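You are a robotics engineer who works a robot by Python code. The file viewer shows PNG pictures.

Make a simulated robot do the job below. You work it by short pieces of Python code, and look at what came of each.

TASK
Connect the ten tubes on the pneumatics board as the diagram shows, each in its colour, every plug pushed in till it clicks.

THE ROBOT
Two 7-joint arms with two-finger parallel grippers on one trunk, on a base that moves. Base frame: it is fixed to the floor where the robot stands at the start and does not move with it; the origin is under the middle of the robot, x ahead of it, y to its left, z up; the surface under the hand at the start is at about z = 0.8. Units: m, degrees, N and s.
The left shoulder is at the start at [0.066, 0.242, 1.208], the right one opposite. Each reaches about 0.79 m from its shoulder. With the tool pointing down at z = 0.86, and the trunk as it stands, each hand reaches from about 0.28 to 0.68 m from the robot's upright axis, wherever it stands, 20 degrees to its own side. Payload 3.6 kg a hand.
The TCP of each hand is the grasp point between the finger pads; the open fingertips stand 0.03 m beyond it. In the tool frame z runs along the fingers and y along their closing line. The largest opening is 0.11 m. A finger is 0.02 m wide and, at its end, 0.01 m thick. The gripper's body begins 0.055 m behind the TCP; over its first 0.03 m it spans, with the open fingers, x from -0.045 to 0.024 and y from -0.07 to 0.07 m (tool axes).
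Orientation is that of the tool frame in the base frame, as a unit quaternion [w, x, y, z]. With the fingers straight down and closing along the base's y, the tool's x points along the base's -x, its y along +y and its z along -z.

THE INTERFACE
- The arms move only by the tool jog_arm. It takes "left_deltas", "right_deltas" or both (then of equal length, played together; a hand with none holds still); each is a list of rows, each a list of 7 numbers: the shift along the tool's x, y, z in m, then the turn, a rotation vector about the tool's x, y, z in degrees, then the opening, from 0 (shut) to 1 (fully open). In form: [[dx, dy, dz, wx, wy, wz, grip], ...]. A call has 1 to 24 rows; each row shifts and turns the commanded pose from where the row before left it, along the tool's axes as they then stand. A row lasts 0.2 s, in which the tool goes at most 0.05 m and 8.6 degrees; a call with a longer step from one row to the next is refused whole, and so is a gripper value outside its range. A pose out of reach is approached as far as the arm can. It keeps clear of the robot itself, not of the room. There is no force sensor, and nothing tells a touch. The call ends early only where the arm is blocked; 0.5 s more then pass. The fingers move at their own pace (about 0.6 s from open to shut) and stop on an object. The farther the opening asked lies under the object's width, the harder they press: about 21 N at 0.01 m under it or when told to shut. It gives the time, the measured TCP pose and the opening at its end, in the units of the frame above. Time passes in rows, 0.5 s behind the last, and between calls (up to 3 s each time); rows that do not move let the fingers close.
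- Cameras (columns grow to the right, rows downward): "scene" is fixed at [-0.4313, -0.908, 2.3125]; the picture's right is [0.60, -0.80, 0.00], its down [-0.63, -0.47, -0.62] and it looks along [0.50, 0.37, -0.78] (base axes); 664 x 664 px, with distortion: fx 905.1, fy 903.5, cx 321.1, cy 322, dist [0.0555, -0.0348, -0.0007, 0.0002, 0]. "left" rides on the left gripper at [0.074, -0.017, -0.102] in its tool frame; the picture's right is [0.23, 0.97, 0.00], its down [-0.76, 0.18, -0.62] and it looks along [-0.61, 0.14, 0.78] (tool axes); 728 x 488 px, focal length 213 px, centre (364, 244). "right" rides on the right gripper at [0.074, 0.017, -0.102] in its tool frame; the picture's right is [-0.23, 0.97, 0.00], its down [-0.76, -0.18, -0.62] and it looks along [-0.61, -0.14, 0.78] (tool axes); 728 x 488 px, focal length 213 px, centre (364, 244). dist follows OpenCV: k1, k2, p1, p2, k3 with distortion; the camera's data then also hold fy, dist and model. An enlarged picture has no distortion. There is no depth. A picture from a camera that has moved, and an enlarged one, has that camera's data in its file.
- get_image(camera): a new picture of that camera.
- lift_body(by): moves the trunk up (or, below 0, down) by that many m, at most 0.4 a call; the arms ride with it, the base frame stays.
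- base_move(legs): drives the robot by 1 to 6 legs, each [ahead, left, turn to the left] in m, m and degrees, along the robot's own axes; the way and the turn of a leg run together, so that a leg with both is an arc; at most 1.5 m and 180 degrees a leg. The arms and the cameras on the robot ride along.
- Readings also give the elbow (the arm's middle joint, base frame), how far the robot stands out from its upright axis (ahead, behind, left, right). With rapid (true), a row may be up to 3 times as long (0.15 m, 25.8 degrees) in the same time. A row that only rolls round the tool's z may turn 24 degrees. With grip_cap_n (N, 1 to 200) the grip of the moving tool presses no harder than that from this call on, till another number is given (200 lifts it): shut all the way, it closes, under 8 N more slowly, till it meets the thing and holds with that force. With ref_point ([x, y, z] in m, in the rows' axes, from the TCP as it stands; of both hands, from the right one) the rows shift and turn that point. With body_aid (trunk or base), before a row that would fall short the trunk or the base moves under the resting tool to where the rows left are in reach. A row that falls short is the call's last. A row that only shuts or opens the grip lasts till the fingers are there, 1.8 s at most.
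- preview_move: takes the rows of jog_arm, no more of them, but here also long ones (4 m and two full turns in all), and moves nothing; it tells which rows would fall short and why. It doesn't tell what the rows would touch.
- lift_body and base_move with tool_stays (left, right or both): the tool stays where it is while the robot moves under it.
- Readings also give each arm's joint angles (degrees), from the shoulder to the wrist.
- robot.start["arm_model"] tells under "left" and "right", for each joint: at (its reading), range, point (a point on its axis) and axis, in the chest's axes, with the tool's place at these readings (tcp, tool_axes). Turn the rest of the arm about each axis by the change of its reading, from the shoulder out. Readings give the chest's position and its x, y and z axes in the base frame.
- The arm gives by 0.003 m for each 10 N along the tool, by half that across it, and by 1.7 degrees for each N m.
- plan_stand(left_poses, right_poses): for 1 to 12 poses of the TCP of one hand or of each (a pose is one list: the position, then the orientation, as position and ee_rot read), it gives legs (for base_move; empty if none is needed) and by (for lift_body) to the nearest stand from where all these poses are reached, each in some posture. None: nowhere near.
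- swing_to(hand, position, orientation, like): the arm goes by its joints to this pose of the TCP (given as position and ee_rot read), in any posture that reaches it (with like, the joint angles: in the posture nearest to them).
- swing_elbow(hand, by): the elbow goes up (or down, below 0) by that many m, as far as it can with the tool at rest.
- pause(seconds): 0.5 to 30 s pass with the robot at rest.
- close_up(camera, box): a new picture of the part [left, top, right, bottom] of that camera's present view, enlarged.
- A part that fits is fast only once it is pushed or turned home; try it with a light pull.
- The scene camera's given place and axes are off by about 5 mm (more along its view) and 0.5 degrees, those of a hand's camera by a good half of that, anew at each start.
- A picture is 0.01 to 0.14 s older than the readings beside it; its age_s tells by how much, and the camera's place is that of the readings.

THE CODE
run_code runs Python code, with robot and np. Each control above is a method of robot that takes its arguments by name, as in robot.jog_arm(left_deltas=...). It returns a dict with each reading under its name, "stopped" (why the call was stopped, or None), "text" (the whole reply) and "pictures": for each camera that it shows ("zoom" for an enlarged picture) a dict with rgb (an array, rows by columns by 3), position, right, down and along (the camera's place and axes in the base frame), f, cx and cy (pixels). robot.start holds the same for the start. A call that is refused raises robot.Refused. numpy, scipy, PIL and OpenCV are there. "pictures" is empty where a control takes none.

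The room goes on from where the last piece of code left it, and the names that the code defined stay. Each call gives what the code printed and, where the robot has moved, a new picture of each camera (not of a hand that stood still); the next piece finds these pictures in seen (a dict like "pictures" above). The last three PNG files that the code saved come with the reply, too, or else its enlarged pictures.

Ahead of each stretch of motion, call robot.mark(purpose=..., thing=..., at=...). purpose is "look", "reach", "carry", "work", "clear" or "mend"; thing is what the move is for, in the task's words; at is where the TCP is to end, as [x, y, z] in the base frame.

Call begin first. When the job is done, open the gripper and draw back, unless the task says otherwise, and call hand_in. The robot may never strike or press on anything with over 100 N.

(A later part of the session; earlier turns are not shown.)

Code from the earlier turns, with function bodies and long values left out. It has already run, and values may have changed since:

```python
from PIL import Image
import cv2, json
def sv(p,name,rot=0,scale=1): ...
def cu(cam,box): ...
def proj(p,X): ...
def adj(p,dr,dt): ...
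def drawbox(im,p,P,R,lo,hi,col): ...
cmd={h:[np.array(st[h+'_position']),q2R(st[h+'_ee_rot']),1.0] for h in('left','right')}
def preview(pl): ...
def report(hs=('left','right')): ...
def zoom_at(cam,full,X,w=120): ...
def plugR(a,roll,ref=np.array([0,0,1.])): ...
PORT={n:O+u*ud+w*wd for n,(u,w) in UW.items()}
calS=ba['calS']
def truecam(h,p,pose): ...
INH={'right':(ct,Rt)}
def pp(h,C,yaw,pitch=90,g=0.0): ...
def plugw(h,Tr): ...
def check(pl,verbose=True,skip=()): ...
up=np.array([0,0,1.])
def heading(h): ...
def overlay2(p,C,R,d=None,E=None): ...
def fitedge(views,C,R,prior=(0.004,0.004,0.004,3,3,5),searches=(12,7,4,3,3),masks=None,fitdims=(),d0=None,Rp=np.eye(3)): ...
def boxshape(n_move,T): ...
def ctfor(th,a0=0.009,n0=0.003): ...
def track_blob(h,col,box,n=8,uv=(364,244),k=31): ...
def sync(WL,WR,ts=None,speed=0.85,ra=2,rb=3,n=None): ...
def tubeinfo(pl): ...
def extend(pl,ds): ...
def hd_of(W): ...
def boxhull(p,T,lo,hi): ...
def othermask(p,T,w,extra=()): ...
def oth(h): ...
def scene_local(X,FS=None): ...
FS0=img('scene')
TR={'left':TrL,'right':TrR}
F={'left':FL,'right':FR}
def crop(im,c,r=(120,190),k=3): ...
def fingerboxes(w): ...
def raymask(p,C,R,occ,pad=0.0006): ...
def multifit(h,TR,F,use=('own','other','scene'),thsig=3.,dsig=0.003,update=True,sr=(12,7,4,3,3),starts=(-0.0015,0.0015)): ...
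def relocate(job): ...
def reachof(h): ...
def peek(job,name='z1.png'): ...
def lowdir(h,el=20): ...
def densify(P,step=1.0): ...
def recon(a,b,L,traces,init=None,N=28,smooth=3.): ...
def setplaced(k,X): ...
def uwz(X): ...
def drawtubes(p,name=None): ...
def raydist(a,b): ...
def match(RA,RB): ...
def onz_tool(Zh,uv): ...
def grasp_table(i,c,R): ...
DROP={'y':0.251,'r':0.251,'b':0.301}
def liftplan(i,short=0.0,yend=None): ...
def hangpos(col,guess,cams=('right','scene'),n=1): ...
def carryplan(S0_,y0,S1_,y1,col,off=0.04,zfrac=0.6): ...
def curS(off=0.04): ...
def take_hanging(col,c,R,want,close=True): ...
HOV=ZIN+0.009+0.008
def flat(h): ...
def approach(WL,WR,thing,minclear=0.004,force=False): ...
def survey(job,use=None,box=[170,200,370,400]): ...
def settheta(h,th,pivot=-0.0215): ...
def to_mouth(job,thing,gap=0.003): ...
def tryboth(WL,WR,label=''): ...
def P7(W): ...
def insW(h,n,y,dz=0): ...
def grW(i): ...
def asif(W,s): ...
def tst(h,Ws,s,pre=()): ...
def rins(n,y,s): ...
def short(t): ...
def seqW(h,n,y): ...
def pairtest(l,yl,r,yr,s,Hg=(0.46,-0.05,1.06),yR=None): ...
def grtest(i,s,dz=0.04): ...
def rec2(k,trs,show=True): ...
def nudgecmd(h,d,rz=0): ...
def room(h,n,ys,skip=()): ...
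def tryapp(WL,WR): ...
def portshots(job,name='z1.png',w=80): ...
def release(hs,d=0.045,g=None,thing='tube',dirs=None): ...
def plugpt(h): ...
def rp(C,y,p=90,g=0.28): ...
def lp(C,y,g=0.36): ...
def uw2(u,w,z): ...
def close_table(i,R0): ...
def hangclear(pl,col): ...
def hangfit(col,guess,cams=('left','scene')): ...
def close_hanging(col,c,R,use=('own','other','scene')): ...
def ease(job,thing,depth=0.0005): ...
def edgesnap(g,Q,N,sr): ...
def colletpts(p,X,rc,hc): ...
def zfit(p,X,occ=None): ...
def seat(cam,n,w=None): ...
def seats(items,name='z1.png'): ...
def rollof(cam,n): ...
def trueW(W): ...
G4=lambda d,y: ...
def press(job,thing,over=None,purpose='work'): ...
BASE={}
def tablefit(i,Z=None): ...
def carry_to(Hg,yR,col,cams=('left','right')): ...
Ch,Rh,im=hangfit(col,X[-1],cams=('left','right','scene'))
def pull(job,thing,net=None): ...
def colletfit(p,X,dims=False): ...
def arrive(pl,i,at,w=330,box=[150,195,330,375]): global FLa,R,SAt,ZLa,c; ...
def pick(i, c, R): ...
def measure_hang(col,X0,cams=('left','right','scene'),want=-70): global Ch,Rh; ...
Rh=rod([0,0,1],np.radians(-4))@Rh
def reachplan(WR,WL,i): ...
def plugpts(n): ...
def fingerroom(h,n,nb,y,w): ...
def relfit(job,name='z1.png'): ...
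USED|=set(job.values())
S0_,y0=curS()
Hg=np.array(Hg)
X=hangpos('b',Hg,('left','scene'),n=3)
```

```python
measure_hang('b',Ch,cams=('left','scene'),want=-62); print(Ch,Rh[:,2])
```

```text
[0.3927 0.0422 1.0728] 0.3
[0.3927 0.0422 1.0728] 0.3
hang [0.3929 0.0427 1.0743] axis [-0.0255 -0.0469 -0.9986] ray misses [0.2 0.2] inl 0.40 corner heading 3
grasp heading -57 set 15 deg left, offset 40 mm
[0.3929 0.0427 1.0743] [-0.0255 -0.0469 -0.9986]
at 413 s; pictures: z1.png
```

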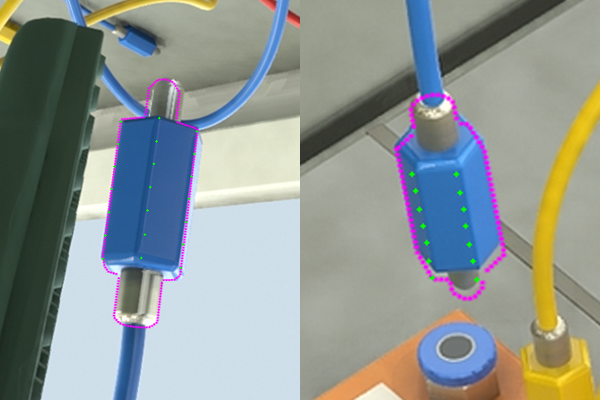

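```python
def hangfit2(col,guess,cams=('left','scene'),ntry=60):
    views=[]
    for cam in cams:
        if cam=='scene': p=adj(zoom_at('scene',adj(FS0,*calS),guess,110),*calS)
        else: p=truecam(cam,zoom_at(cam,truecam(cam,F[cam],TR[cam]),guess,120),TR[cam])
        views.append(p)
    rng=np.random.default_rng(0); res_=[]
    for k in range(ntry):
        a=np.r_[rng.normal(0,0.05,2),-1]; a/=np.linalg.norm(a)
        o=fitedge(views,guess+rng.normal(0,0.0012,3),plugR(a,rng.uniform(0,60),np.array([1.,0,0])),prior=(.004,.004,.004,6,6,20),searches=(12,7,4,3,3)); res_.append(o)
    res_.sort(key=lambda o:-o[2]['inl'])
    for c,R,inf in res_[:5]: print('hang',c,'axis',R[:,2],'inl %.2f'%inf['inl'],'corner heading %.0f'%(np.degrees(np.arctan2(R[1,0],R[0,0]))%60))
    c,R,inf=res_[0]; ims=[]
    for p in views:
        im=overlay2(p,c,R)
        for k in range(6):
            v=R@np.array([np.cos(k*np.pi/3),np.sin(k*np.pi/3),0])
            if v@(p['position']-c)>0.4*np.linalg.norm(np.cross(R[:,2],p['position']-c)):
                for z in np.linspace(-.012,.012,7): cv2.circle(im,tuple(np.round(proj(p,c+v*0.0075+z*R[:,2])).astype(int).tolist()),1,(0,255,0),-1)
        uv=proj(p,c); s=p['f']*0.034/((c-p['position'])@p['along']); ims.append(cv2.warpAffine(im,np.array([[300/s,0,225-uv[0]*300/s],[0,300/s,300-uv[1]*300/s]]),(450,600),flags=cv2.INTER_CUBIC))
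    Image.fromarray(np.hstack(ims)).save('z1.png')
    return c,R
C2,R2_=hangfit2('b',Ch)
```

```text
hang [0.3931 0.0433 1.0743] axis [-0.021  -0.0182 -0.9996] inl 0.72 corner heading 13
hang [0.3931 0.0433 1.0743] axis [-0.021  -0.0181 -0.9996] inl 0.71 corner heading 13
hang [0.3931 0.0433 1.0743] axis [-0.0216 -0.0185 -0.9996] inl 0.69 corner heading 13
hang [0.3934 0.0426 1.0736] axis [-0.0025 -0.054  -0.9985] inl 0.55 corner heading 49
hang [0.3933 0.0426 1.0736] axis [-0.0042 -0.0535 -0.9986] inl 0.55 corner heading 49
at 413 s; pictures: z1.png
```

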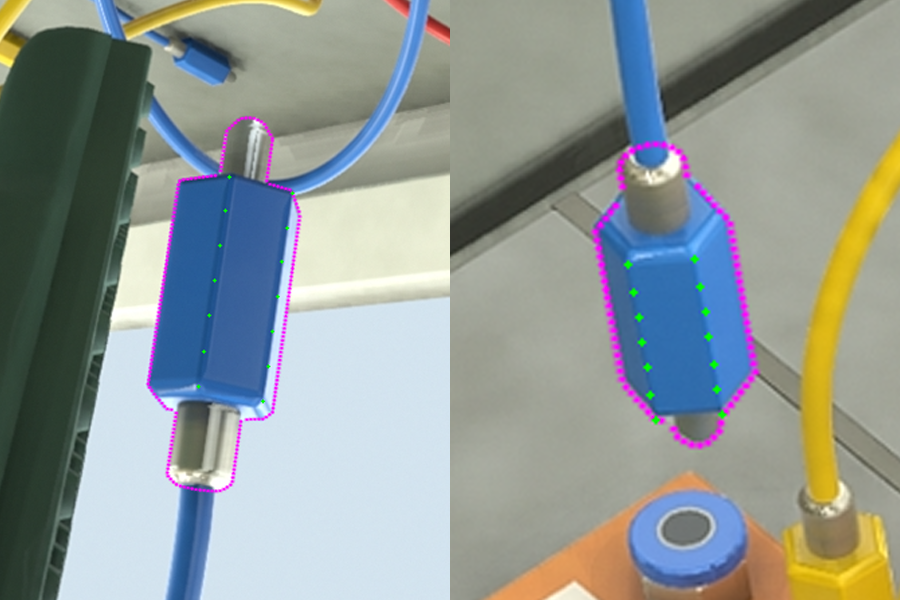

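```python
Ch,Rh=C2,R2_
G,hd=take_hanging('b',Ch,Rh,-62); im=close_hanging('b',Ch,Rh,use=('own','scene')); flat('left'); Image.fromarray(im).save('z1.png'); print(INH)
```

```text
heading -47
tubes 0.095 hands 0.146
7 rows; every row is in reach
in tool [ 2.1 -2.2 24.1] off [ 0.4 -2.2 -1.2] ray miss 2.5
width 0.0119
left c [-0.47 -0.06 24.73] theta 42.8 side 0.3 roll 30.2 was c [ 2.14  0.   24.15] theta 41.8 side 0.0 roll 30.0 inl 0.64 n 118 tip moved [-2.33  0.04  0.33]
{'right': (array([-0.0031,  0.0001,  0.028 ]), array([[ 0.    , -0.766 ,  0.6428],
       [ 1.    ,  0.    ,  0.    ],
       [ 0.    ,  0.6428,  0.766 ]])), 'left': (array([-0.0005, -0.    ,  0.0247]), array([[-0.3667, -0.6351,  0.6798],
       [ 0.866 , -0.5   ,  0.    ],
       [ 0.3399,  0.5887,  0.7334]]))}
at 415 s; pictures: scene, left, z1.png
```

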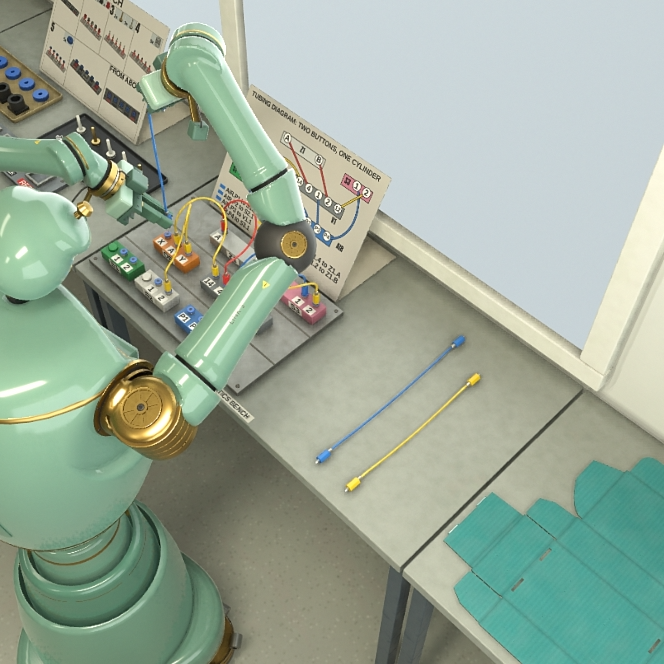

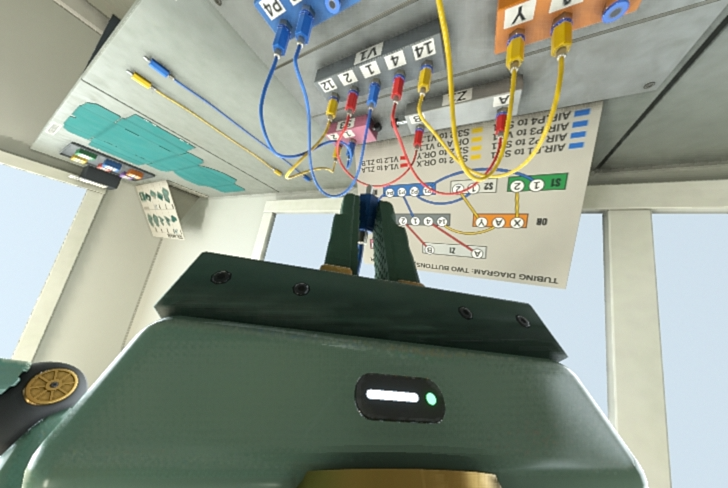

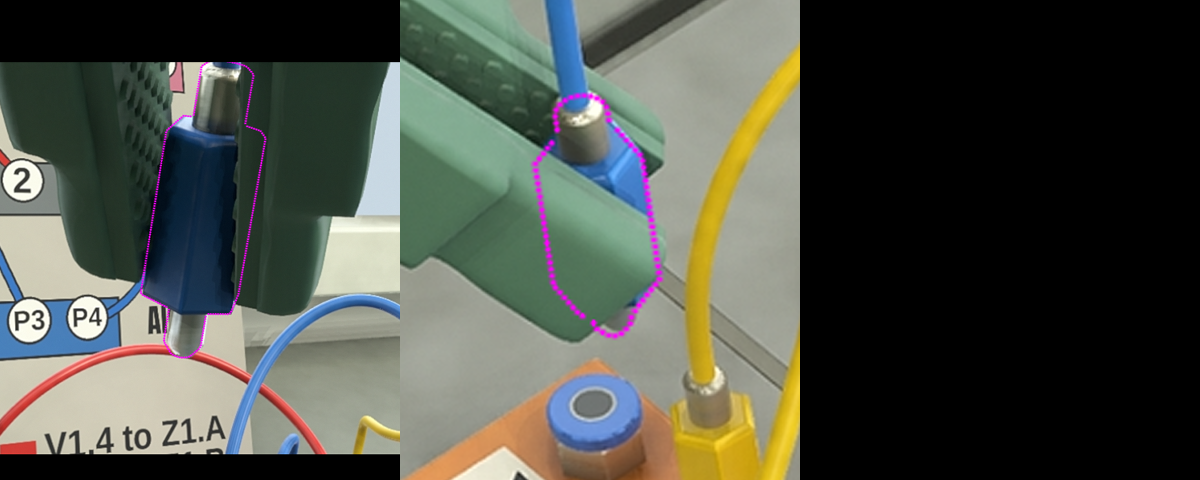

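```python
for h in cmd: print(h,plugw(h,TR[h])[0],np.degrees(np.arctan2(*heading(h)[1::-1])))
for y in(-50,-60,-70,-80): print('L',y,[round(fingerroom('left','S2.1','S2.2',y,w)*1e3,1) for w in(0.012,0.0225)])
for y in(0,5,10,15,20): print('R',y,[round(fingerroom('right','P2','P3',y,w)*1e3,1) for w in(0.0137,0.0196)])
job={'left':'S2.1','right':'P2'}; thing='blue tube P2 to S2.1'
yL,yR=-62,10
WL=[pp('left',[0.392,0.070,1.06],-52),pp('left',[0.392,0.105,1.00],-60),pp('left',PORT['S2.1']+0.07*up,yL),pp('left',PORT['S2.1']+HOV*up,yL)]
WR=[pp('right',[0.375,-0.025,1.27],42),pp('right',[0.367,-0.036,1.10],16),pp('right',PORT['P2']+0.095*up,yR),pp('right',PORT['P2']+HOV*up,yR)]
pl=tryapp(WL,WR)
```

```text
left [0.3943 0.0419 1.0747] -48.639104161007495
right [0.3913 0.0032 1.3707] 72.0
L -50 [np.float64(6.7), np.float64(4.1)]
L -60 [np.float64(8.2), np.float64(7.4)]
L -70 [np.float64(10.9), np.float64(10.9)]
L -80 [np.float64(13.3), np.float64(13.3)]
R 0 [np.float64(10.2), np.float64(7.2)]
R 5 [np.float64(9.4), np.float64(6.5)]
R 10 [np.float64(8.5), np.float64(5.5)]
R 15 [np.float64(7.3), np.float64(4.4)]
R 20 [np.float64(6.0), np.float64(3.0)]
 hand-hand [145, 145, 144, 146, 149, 143, 137, 135, 133, 135, 134, 126, 117, 110, 106, 104, 104, 103]
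  left tubes 101 100 98 95 92 88 83 77 71 64 58 50 42 30 19 17 17 17
  left wrist dist 0.301..0.376
  right tubes 377 366 346 323 296 267 236 201 166 132 100 72 55 47 24 13B3 11B3 8B3
  right wrist dist 0.333..0.504
 span/dz/devL/devR 45/292/-44/16 55/281/-46/19 67/265/-47/23 79/247/-48/28 91/226/-47/34 102/203/-47/40 114/180/-45/46 125/157/-43/53 136/134/-41/58 143/112/-40/62 146/91/-39/65 147/71/-38/67 147/53/-37/69 147/37/-37/70 146/21/-37/70 146/9/-37/70 146/2/-37/70 146/0/-37/70
20 rows; every row is in reach
at 415 s; pictures: scene
```

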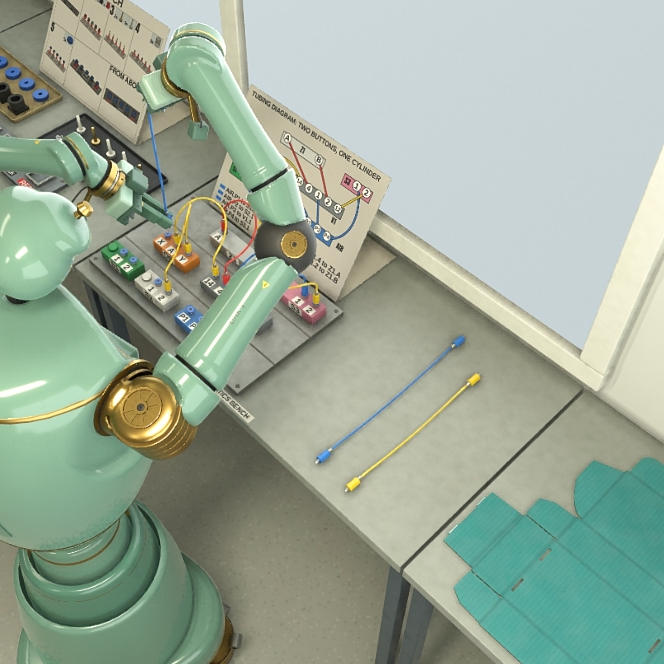

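```python
yL,yR=-68,8
WL=[pp('left',[0.392,0.070,1.06],-54),pp('left',[0.392,0.105,1.00],-64),pp('left',PORT['S2.1']+0.07*up,yL),pp('left',PORT['S2.1']+HOV*up,yL)]
WR=[pp('right',[0.375,-0.025,1.27],42),pp('right',[0.367,-0.036,1.10],15),pp('right',PORT['P2']+0.095*up,yR),pp('right',PORT['P2']+HOV*up,yR)]
if approach(WL,WR,thing): survey(job,box=[100,170,300,370],use={'right':('own','other')})
```

```text
hand-hand [145, 145, 145, 147, 150, 144, 138, 137, 137, 139, 138, 130, 122, 115, 111, 109, 109, 109]
  left tubes 101 100 98 95 91 88 83 77 70 64 57 50 41 30 21 18 18 18
  left wrist dist 0.303..0.389
  right tubes 377 366 346 322 296 267 236 202 167 133 100 73 55 48 24 13B3 11B3 9B3
  right wrist dist 0.334..0.504
 span/dz/devL/devR 46/292/-44/16 55/281/-45/19 67/265/-46/23 80/246/-46/28 92/226/-46/34 102/203/-44/40 113/180/-43/46 125/157/-40/53 135/134/-38/59 143/112/-36/63 146/91/-34/66 147/72/-33/69 147/54/-32/71 147/37/-31/72 146/21/-31/72 146/9/-31/72 146/2/-31/72 146/0/-31/72
20 rows; every row is in reach
18 rows; every row is in reach
left ports ['S1.2', 'X', 'P1', 'P2'] res 0.3 shift [-0.14  0.41 -0.11] [-0.11  0.03  0.02] sd [0.1  0.06 0.09] | true-cmd [ 2.58 -1.8  -0.36] [-0.09  0.23 -0.02]
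right ports [] res None shift [0. 0. 0.] [0. 0. 0.] sd [0.9 0.9 0.9] | true-cmd [-1.46  0.72 -0.29] [-0.11  0.07  0.39]
left c [ 0.81 -0.31 24.79] theta 40.9 side -0.1 roll 31.0 was c [-0.47 -0.   24.73] theta 42.8 side 0.0 roll 30.0 inl 0.51 n 278 tip moved [ 0.74 -0.36  0.53]
right c [-3.79 -0.32 29.31] theta 40.8 side 0.5 roll 58.8 was c [-3.08  0.1  28.02] theta 40.0 side 0.0 roll 0.0 inl 0.54 n 219 tip moved [-0.48 -0.22  1.09]
left S2.1 tip offset mm [ 1.21 -0.84  5.94] axis [ 0.0062 -0.0335 -0.9994]
right P2 tip offset mm [-0.44 -1.28  7.15] axis [-0.0166  0.0054 -0.9998]
at 419 s; pictures: scene, right, left, z1.png, z2.png
```

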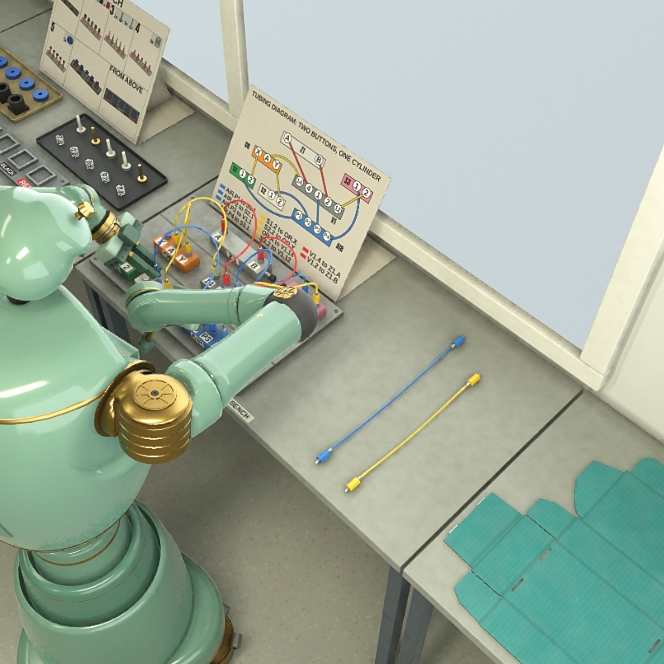

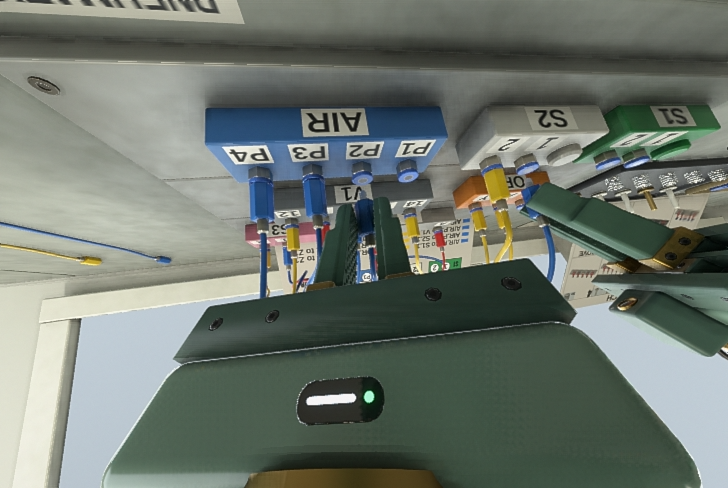

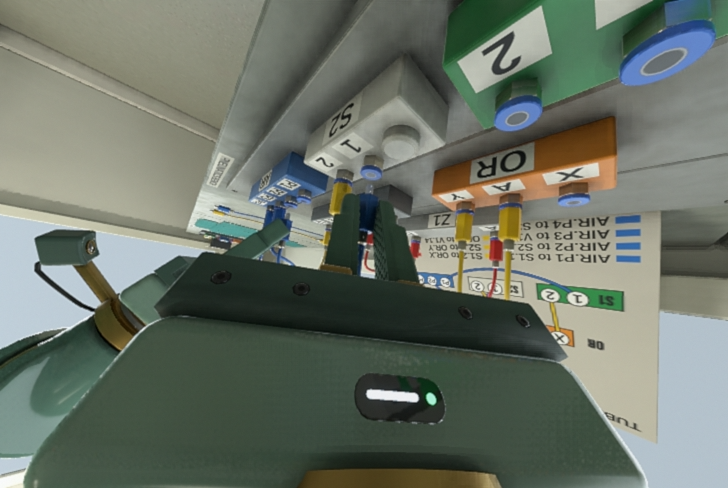

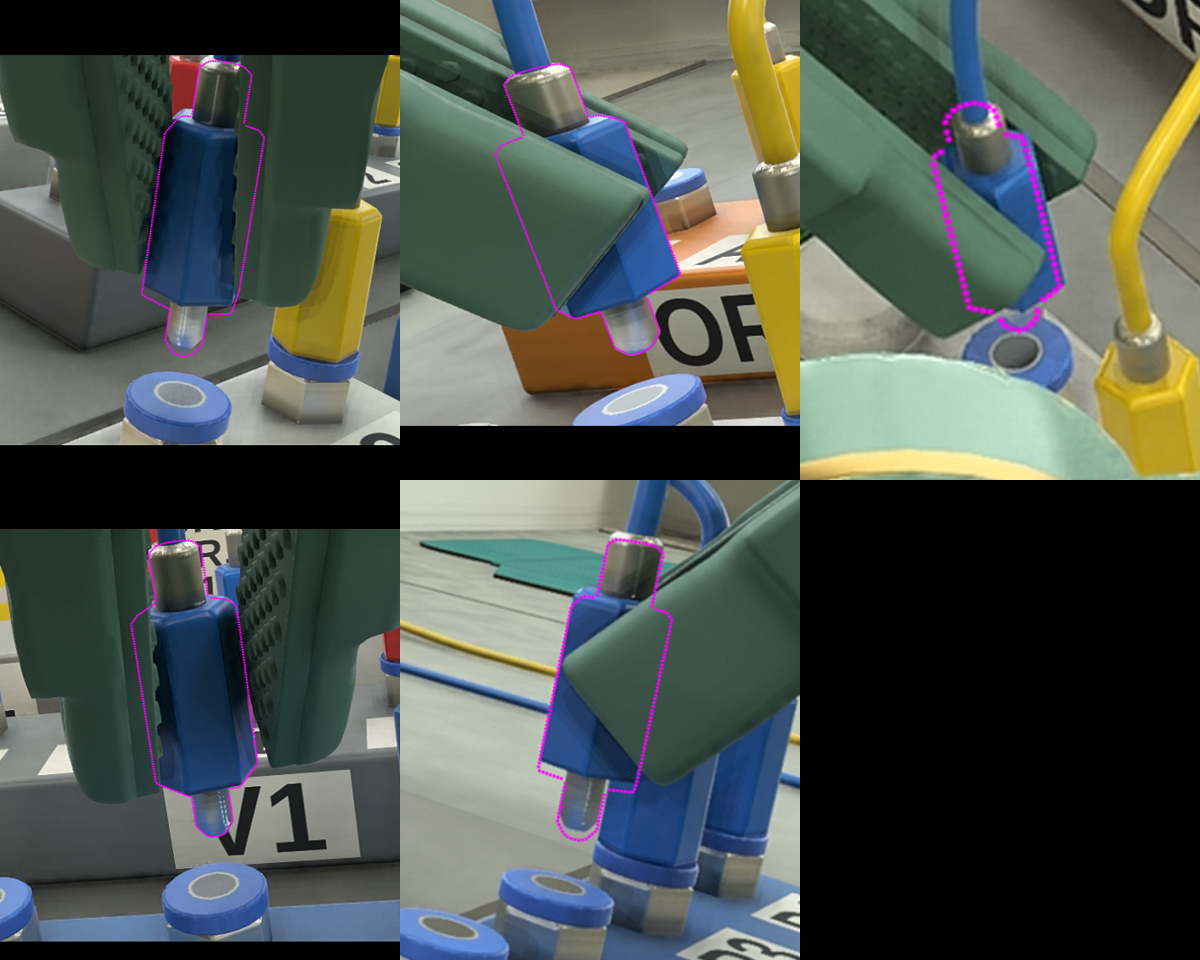

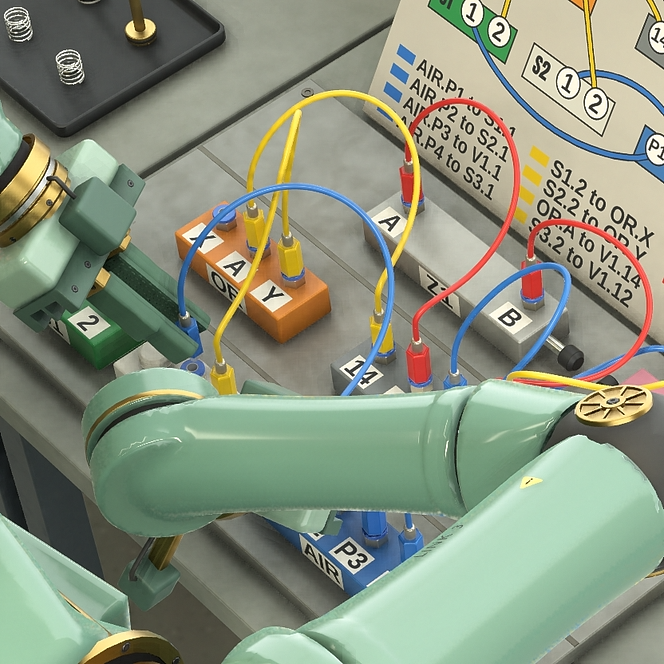

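```python
relfit(job)
```

```text
left S2.1 tip offset mm [ 1.76 -1.69  7.28] changed [ 0.55 -0.85  1.34] inl 0.66 collets [0.97, 0.8]
right P2 tip offset mm [-0.23 -1.56  8.88] changed [ 0.21 -0.28  1.73] inl 0.80 collets [0.92, 0.9]
at 419 s; pictures: z1.png
```

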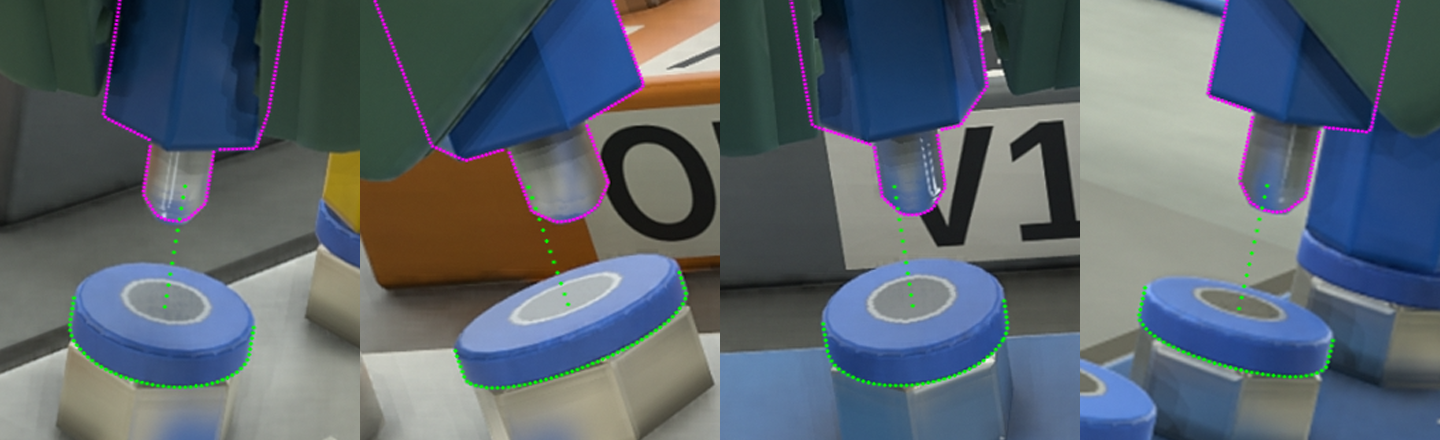

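```python
to_mouth(job,thing,gap=0.0028); relocate({}); relfit(job)
```

```text
3 rows; every row is in reach
left ports ['S1.2', 'X', 'P1'] res 0.1 shift [0.69 0.38 0.32] [-0.03 -0.    0.07] sd [0.11 0.06 0.1 ] | true-cmd [ 2.42 -1.44  0.08] [-0.4  -0.04 -0.07]
right ports [] res None shift [0. 0. 0.] [0. 0. 0.] sd [0.9 0.9 0.9] | true-cmd [ 0.51  2.32 -0.56] [-0.02 -0.12  0.34]
left S2.1 tip offset mm [-0.06  0.12  3.33] changed [ 0.48 -0.88  1.32] inl 0.75 collets [0.96, 0.73]
right P2 tip offset mm [1.3  0.9  1.75] changed [-0.61 -1.03  0.87] inl 0.71 collets [0.94, 0.91]
at 420 s; pictures: scene, right, left, z1.png
```

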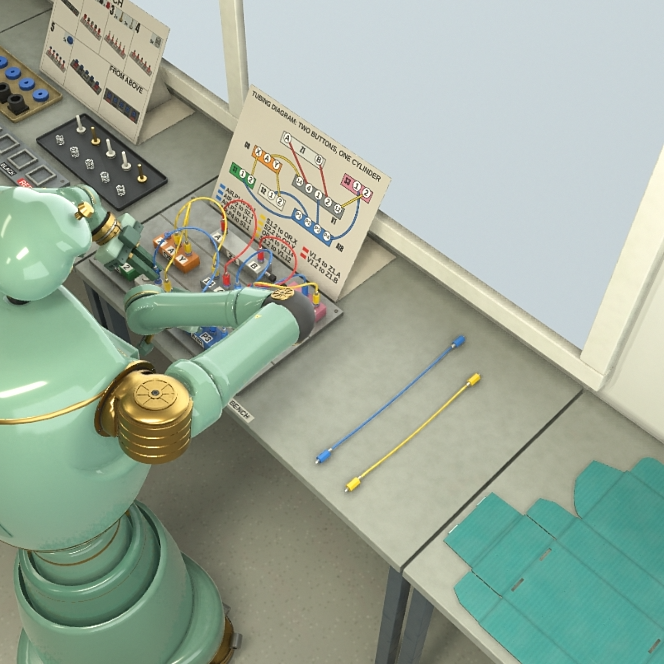

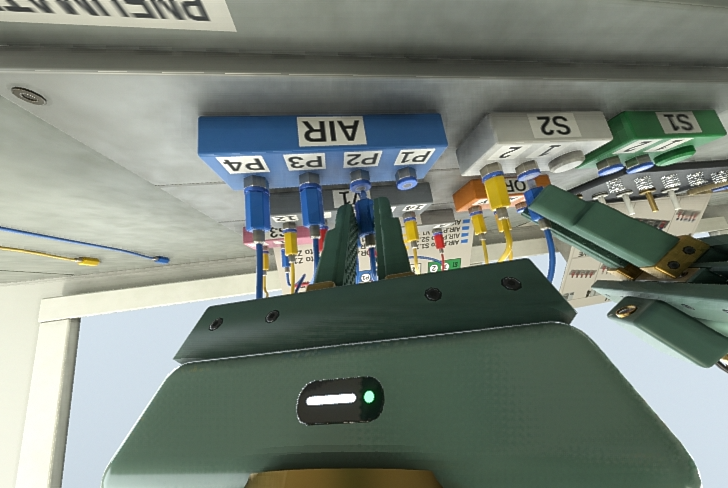

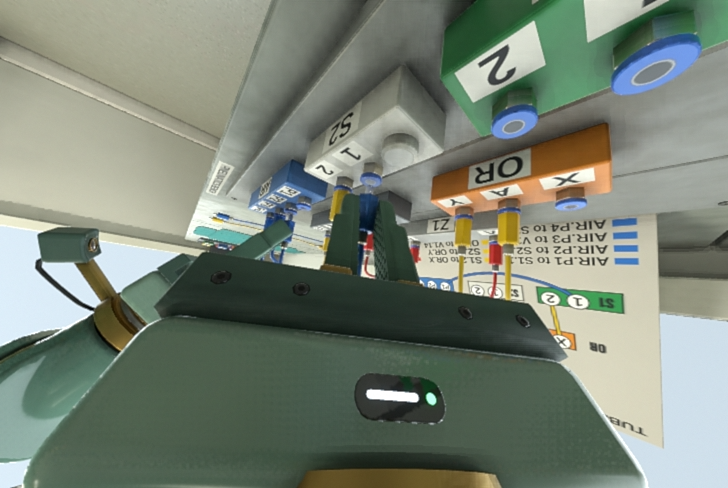

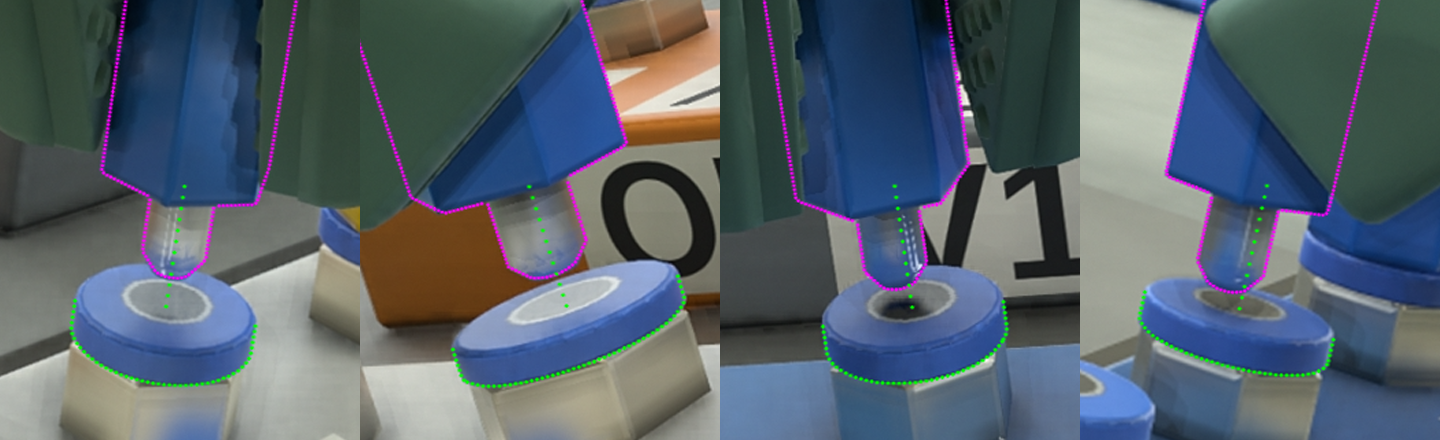

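```python
for h in job: TR[h]=(TR[h][0]-0.0005*up,TR[h][1])
ease(job,thing); relfit(job,'z2.png')
```

```text
2 rows; every row is in reach
left ports ['S1.2', 'X', 'P1'] res 0.6 shift [0.63 0.89 0.02] [-0.19 -0.07  0.03] sd [0.12 0.06 0.1 ] | true-cmd [ 1.97 -1.28  0.2 ] [-0.3  -0.08  0.04]
right ports [] res None shift [0. 0. 0.] [0. 0. 0.] sd [0.9 0.9 0.9] | true-cmd [-0.24  1.75 -0.9 ] [ 0.08 -0.07  0.48]
left S2.1 tip offset mm [-0.86  1.12 -1.23]
right P2 tip offset mm [-0.19  0.58 -1.22]
left S2.1 tip offset mm [-0.13  0.03  0.05] changed [ 0.72 -1.09  1.28] inl 0.69 collets [0.96, 0.81]
right P2 tip offset mm [ 0.05 -0.04 -0.31] changed [ 0.23 -0.62  0.91] inl 0.67 collets [0.8, 0.9]
at 421 s; pictures: scene, left, z1.png, z2.png
```

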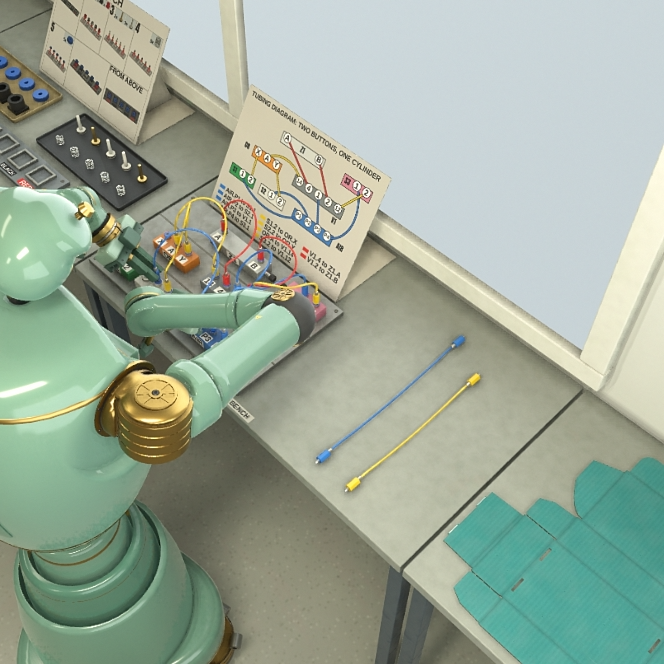

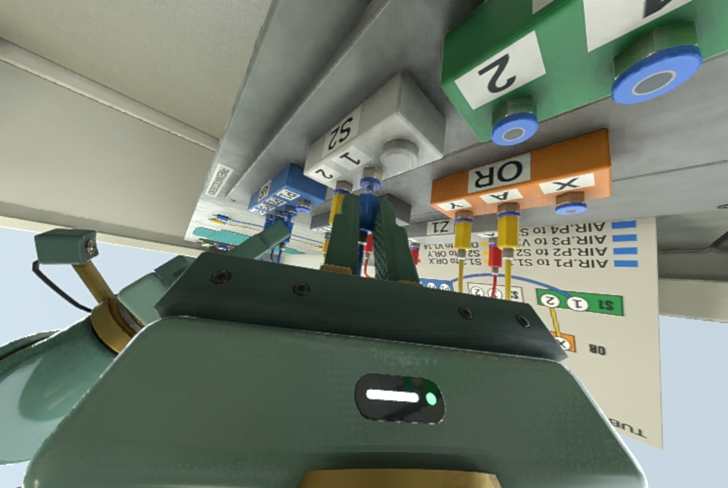

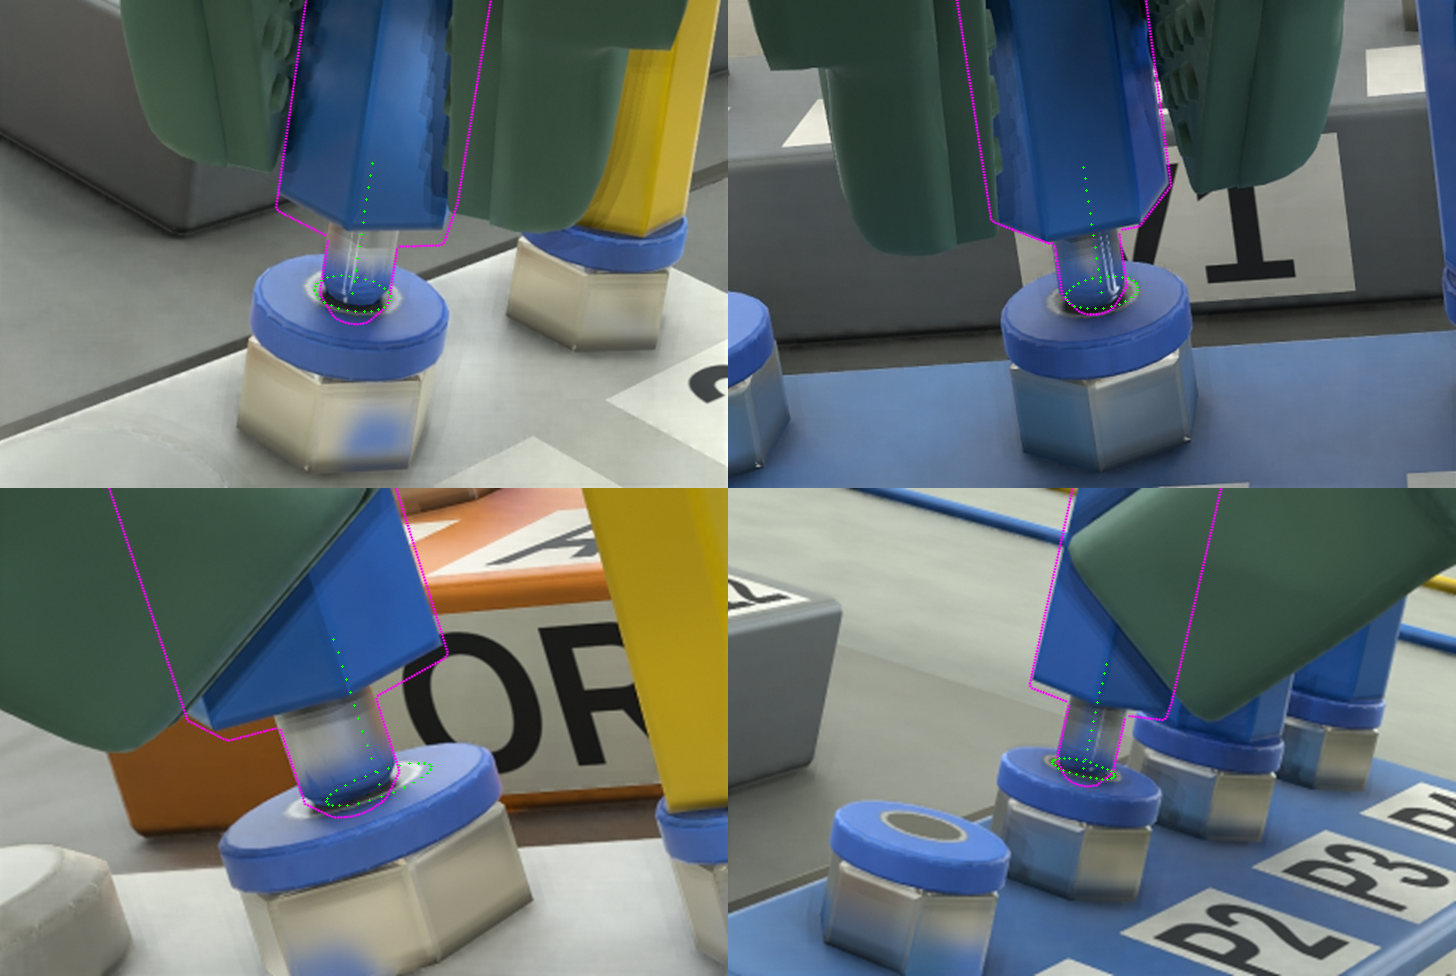

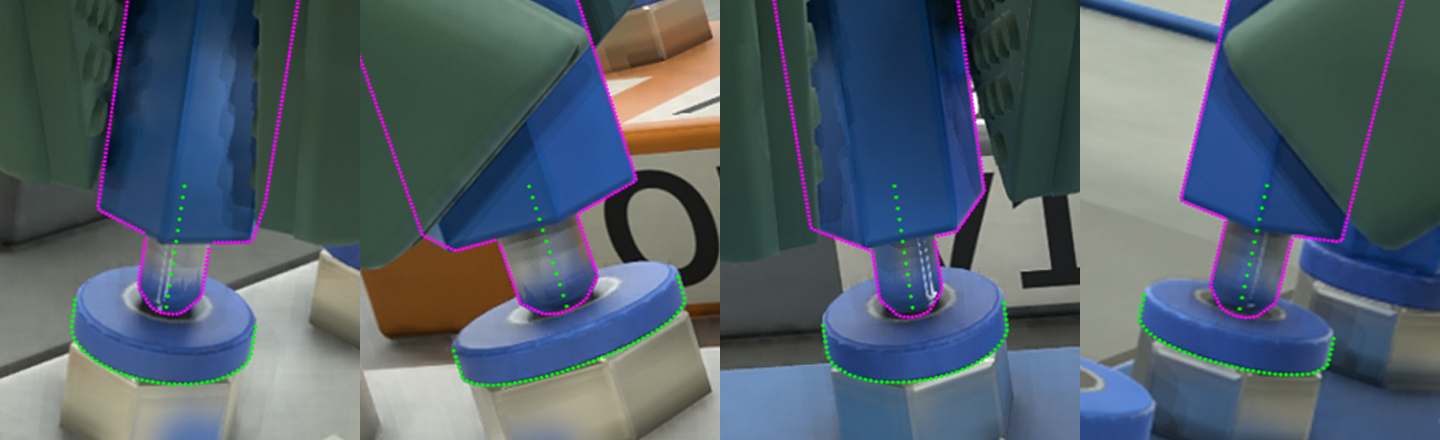

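```python
for h in job: TR[h]=(TR[h][0]-0.0005*up,TR[h][1])
press(job,thing); print(BASE); relocate(job); report()
seats([('left','S2.1'),('right','S2.1'),('right','P2'),('left','P2')])
```

```text
left reach 0.39 over 7.4
right reach 0.44 over 7.9
6 rows; every row is in reach
{'right': np.float64(-0.00048363442966870007), 'left': np.float64(0.0009727356130588838)}
left ports ['S1.2', 'X', 'P1'] res 0.2 shift [ 0.79  0.28 -0.74] [-0.01  0.04  0.05] sd [0.11 0.06 0.09] | true-cmd [ 1.41 -0.39  7.07] [-0.52 -0.43  0.13]
right ports ['P1'] res 0.0 shift [ 0.1  -0.08  0.22] [ 0. -0. -0.] sd [0.83 0.24 0.33] | true-cmd [-0.78  0.99  6.07] [ 0.09 -1.    0.33]
left S2.1 tip offset mm [ -0.64   0.91 -10.16]
right P2 tip offset mm [ 0.89 -0.06 -9.94]
left P [0.3886 0.1256 0.8826] meas-cmd mm [0.81 0.15 7.66] rot [-0.6  -0.4   0.01] w 0.0119 q [ 53  61 -70 110  97 -48 -19]
right P [ 0.3504 -0.0362  0.8824] meas-cmd mm [-0.68  0.41  6.05] rot [ 0.11 -1.02  0.31] w 0.0137 q [  84    5 -114  111   60 -104  144]
left S2.1 gap -0.30 mm inl collet 0.79 plug 0.14
right S2.1 gap -0.29 mm inl collet 0.83 plug 0.26
right P2 gap 0.10 mm inl collet 0.85 plug 0.35
left P2 gap -0.23 mm inl collet 0.88 plug 0.17
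at 422 s; pictures: scene, right, left, z1.png
```

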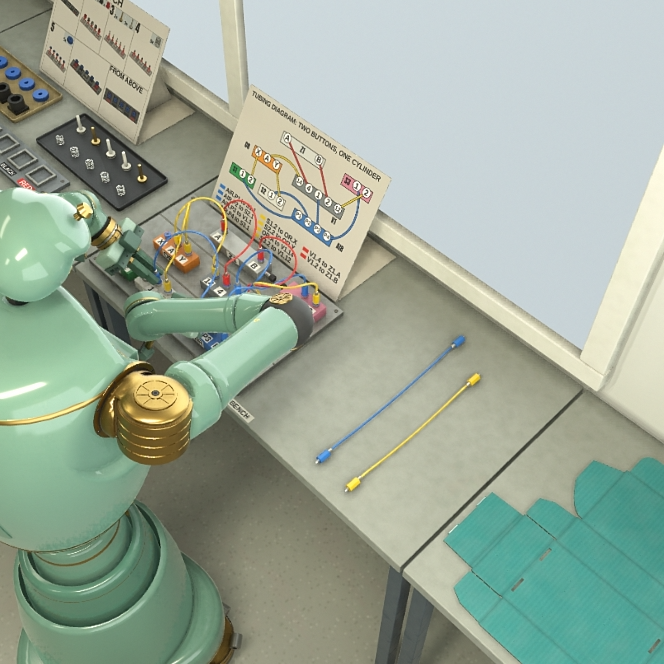

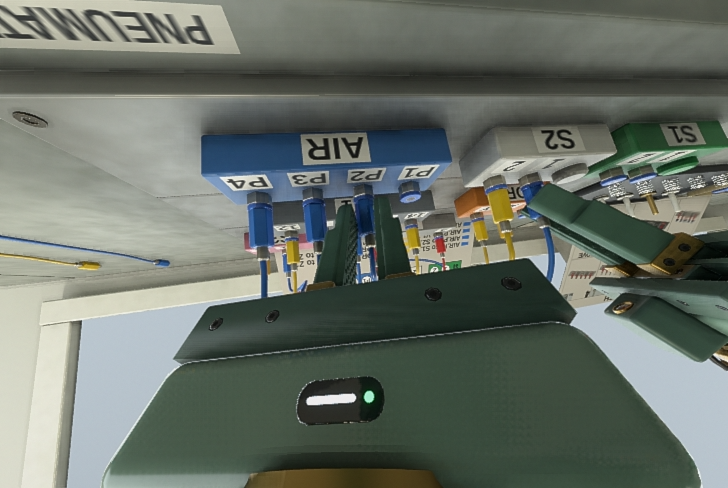

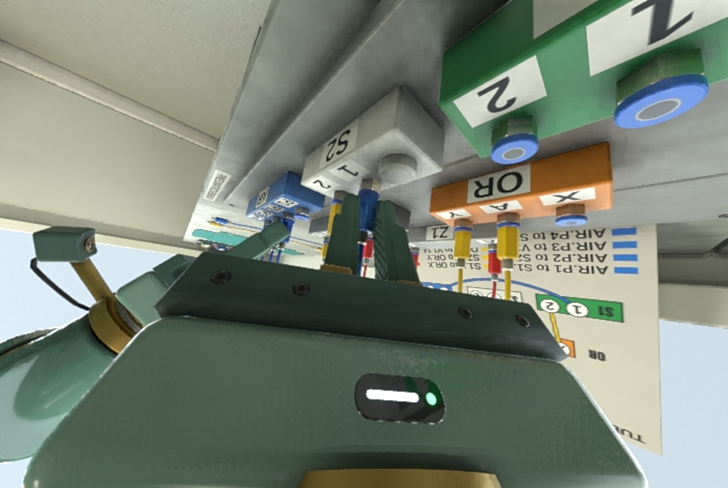

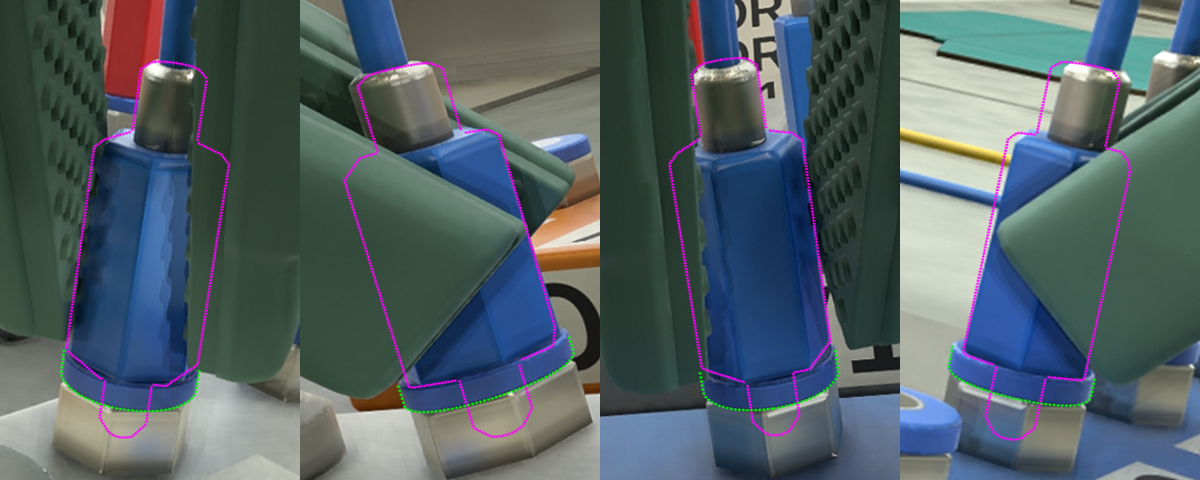

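```python
BASE['left']=0.0005; BASE['right']=-0.0003
pull(job,thing); relocate(job); report()
seats([('left','S2.1'),('right','S2.1'),('right','P2'),('left','P2')]); sv(cu('scene',[100,170,300,370]),'z2.png')
```

```text
left gave 6.6, rising 8.4
right gave 6.4, rising 8.3
3 rows; every row is in reach
left ports ['X', 'P1'] res 0.1 shift [ 0.74 -0.2  -0.99] [-0.04  0.04  0.03] sd [0.23 0.18 0.15] | true-cmd [ 2.1  -1.44 -1.13] [-0.19  0.09  0.03]
right ports ['P1'] res 0.1 shift [ 0.28 -0.58  0.35] [-0.   -0.   -0.01] sd [0.83 0.25 0.35] | true-cmd [ 1.09  1.22 -1.64] [-0.21  0.28  0.52]
left S2.1 tip offset mm [ -0.72   1.   -10.12]
right P2 tip offset mm [ 0.84 -0.1  -9.82]
left P [0.389  0.1254 0.8828] meas-cmd mm [ 1.6  -0.97 -0.51] rot [-0.16  0.05  0.05] w 0.0119 q [ 54  61 -70 110  97 -49 -18]
right P [ 0.3503 -0.035   0.8826] meas-cmd mm [ 0.21  1.74 -2.09] rot [-0.21  0.3   0.58] w 0.0137 q [  85    6 -114  111   61 -103  143]
left S2.1 gap 2.86 mm inl collet 0.80 plug 0.59
right S2.1 gap 0.03 mm inl collet 0.76 plug 0.34
right P2 gap 0.13 mm inl collet 0.83 plug 0.23
left P2 gap -0.25 mm inl collet 0.89 plug 0.33
at 423 s; pictures: scene, z1.png, z2.png
```

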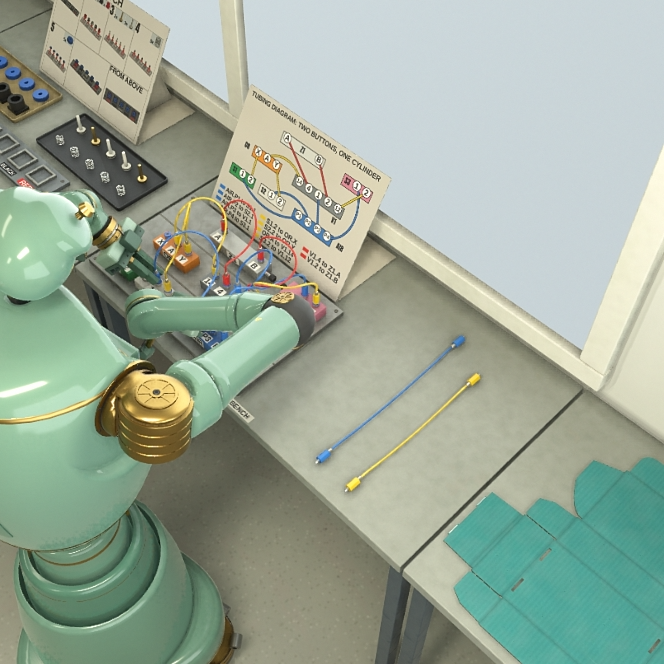

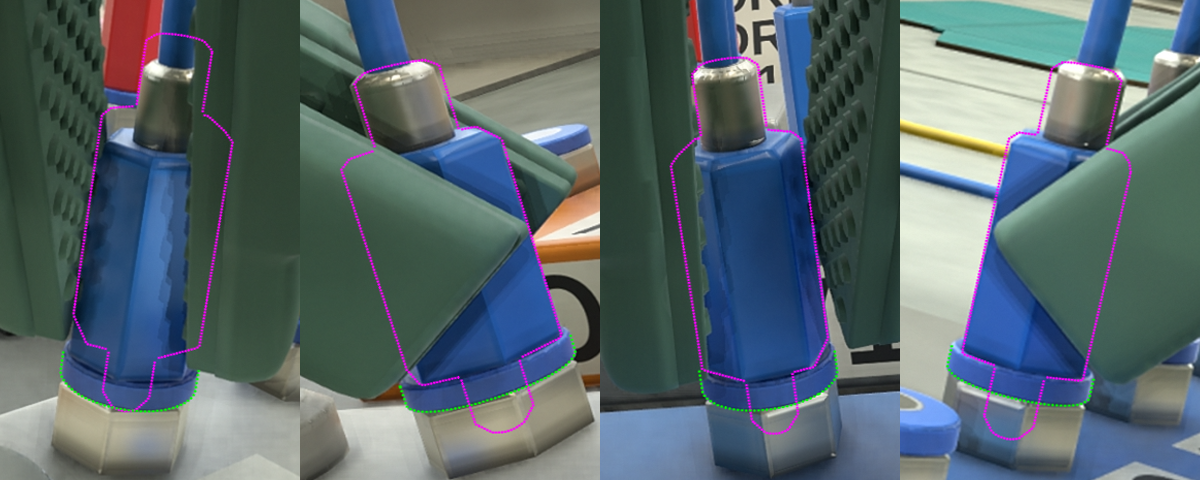

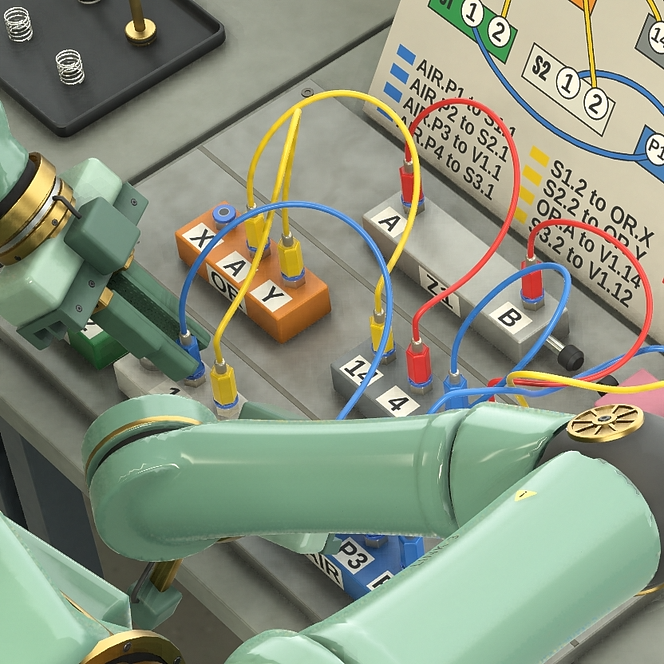

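```python
USED|=set(job.values())
sv(cu('left',[100,150,400,350]),'z1.png',rot=2) if False else None
Z=cu('left',[130,150,400,330]); Image.fromarray(Z['rgb'][::-1,::-1]).save('z1.png')
SA=cu('scene',[130,200,270,340]); SAt=adj(SA,*calS); im=np.ascontiguousarray(SA['rgb']).copy()
T=TR['right']
for lo,hi in [([-.045,-.056,-.085],[.022,.056,-.055])]+list(fingerboxes(0.0137)): drawbox(im,SAt,T[0],T[1],np.array(lo),np.array(hi),(255,0,255))
for z in np.arange(0.03,0.16,0.005): cv2.circle(im,tuple(np.round(proj(SAt,PORT['P2']+z*up)).astype(int).tolist()),2,(0,255,0),-1)
Image.fromarray(im).save('z2.png'); print(lowdir('left'),lowdir('right'))
```

```text
[-0.3587  0.8685  0.342 ] [-0.9317 -0.1225  0.342 ]
at 423 s; pictures: z1.png, z2.png
```

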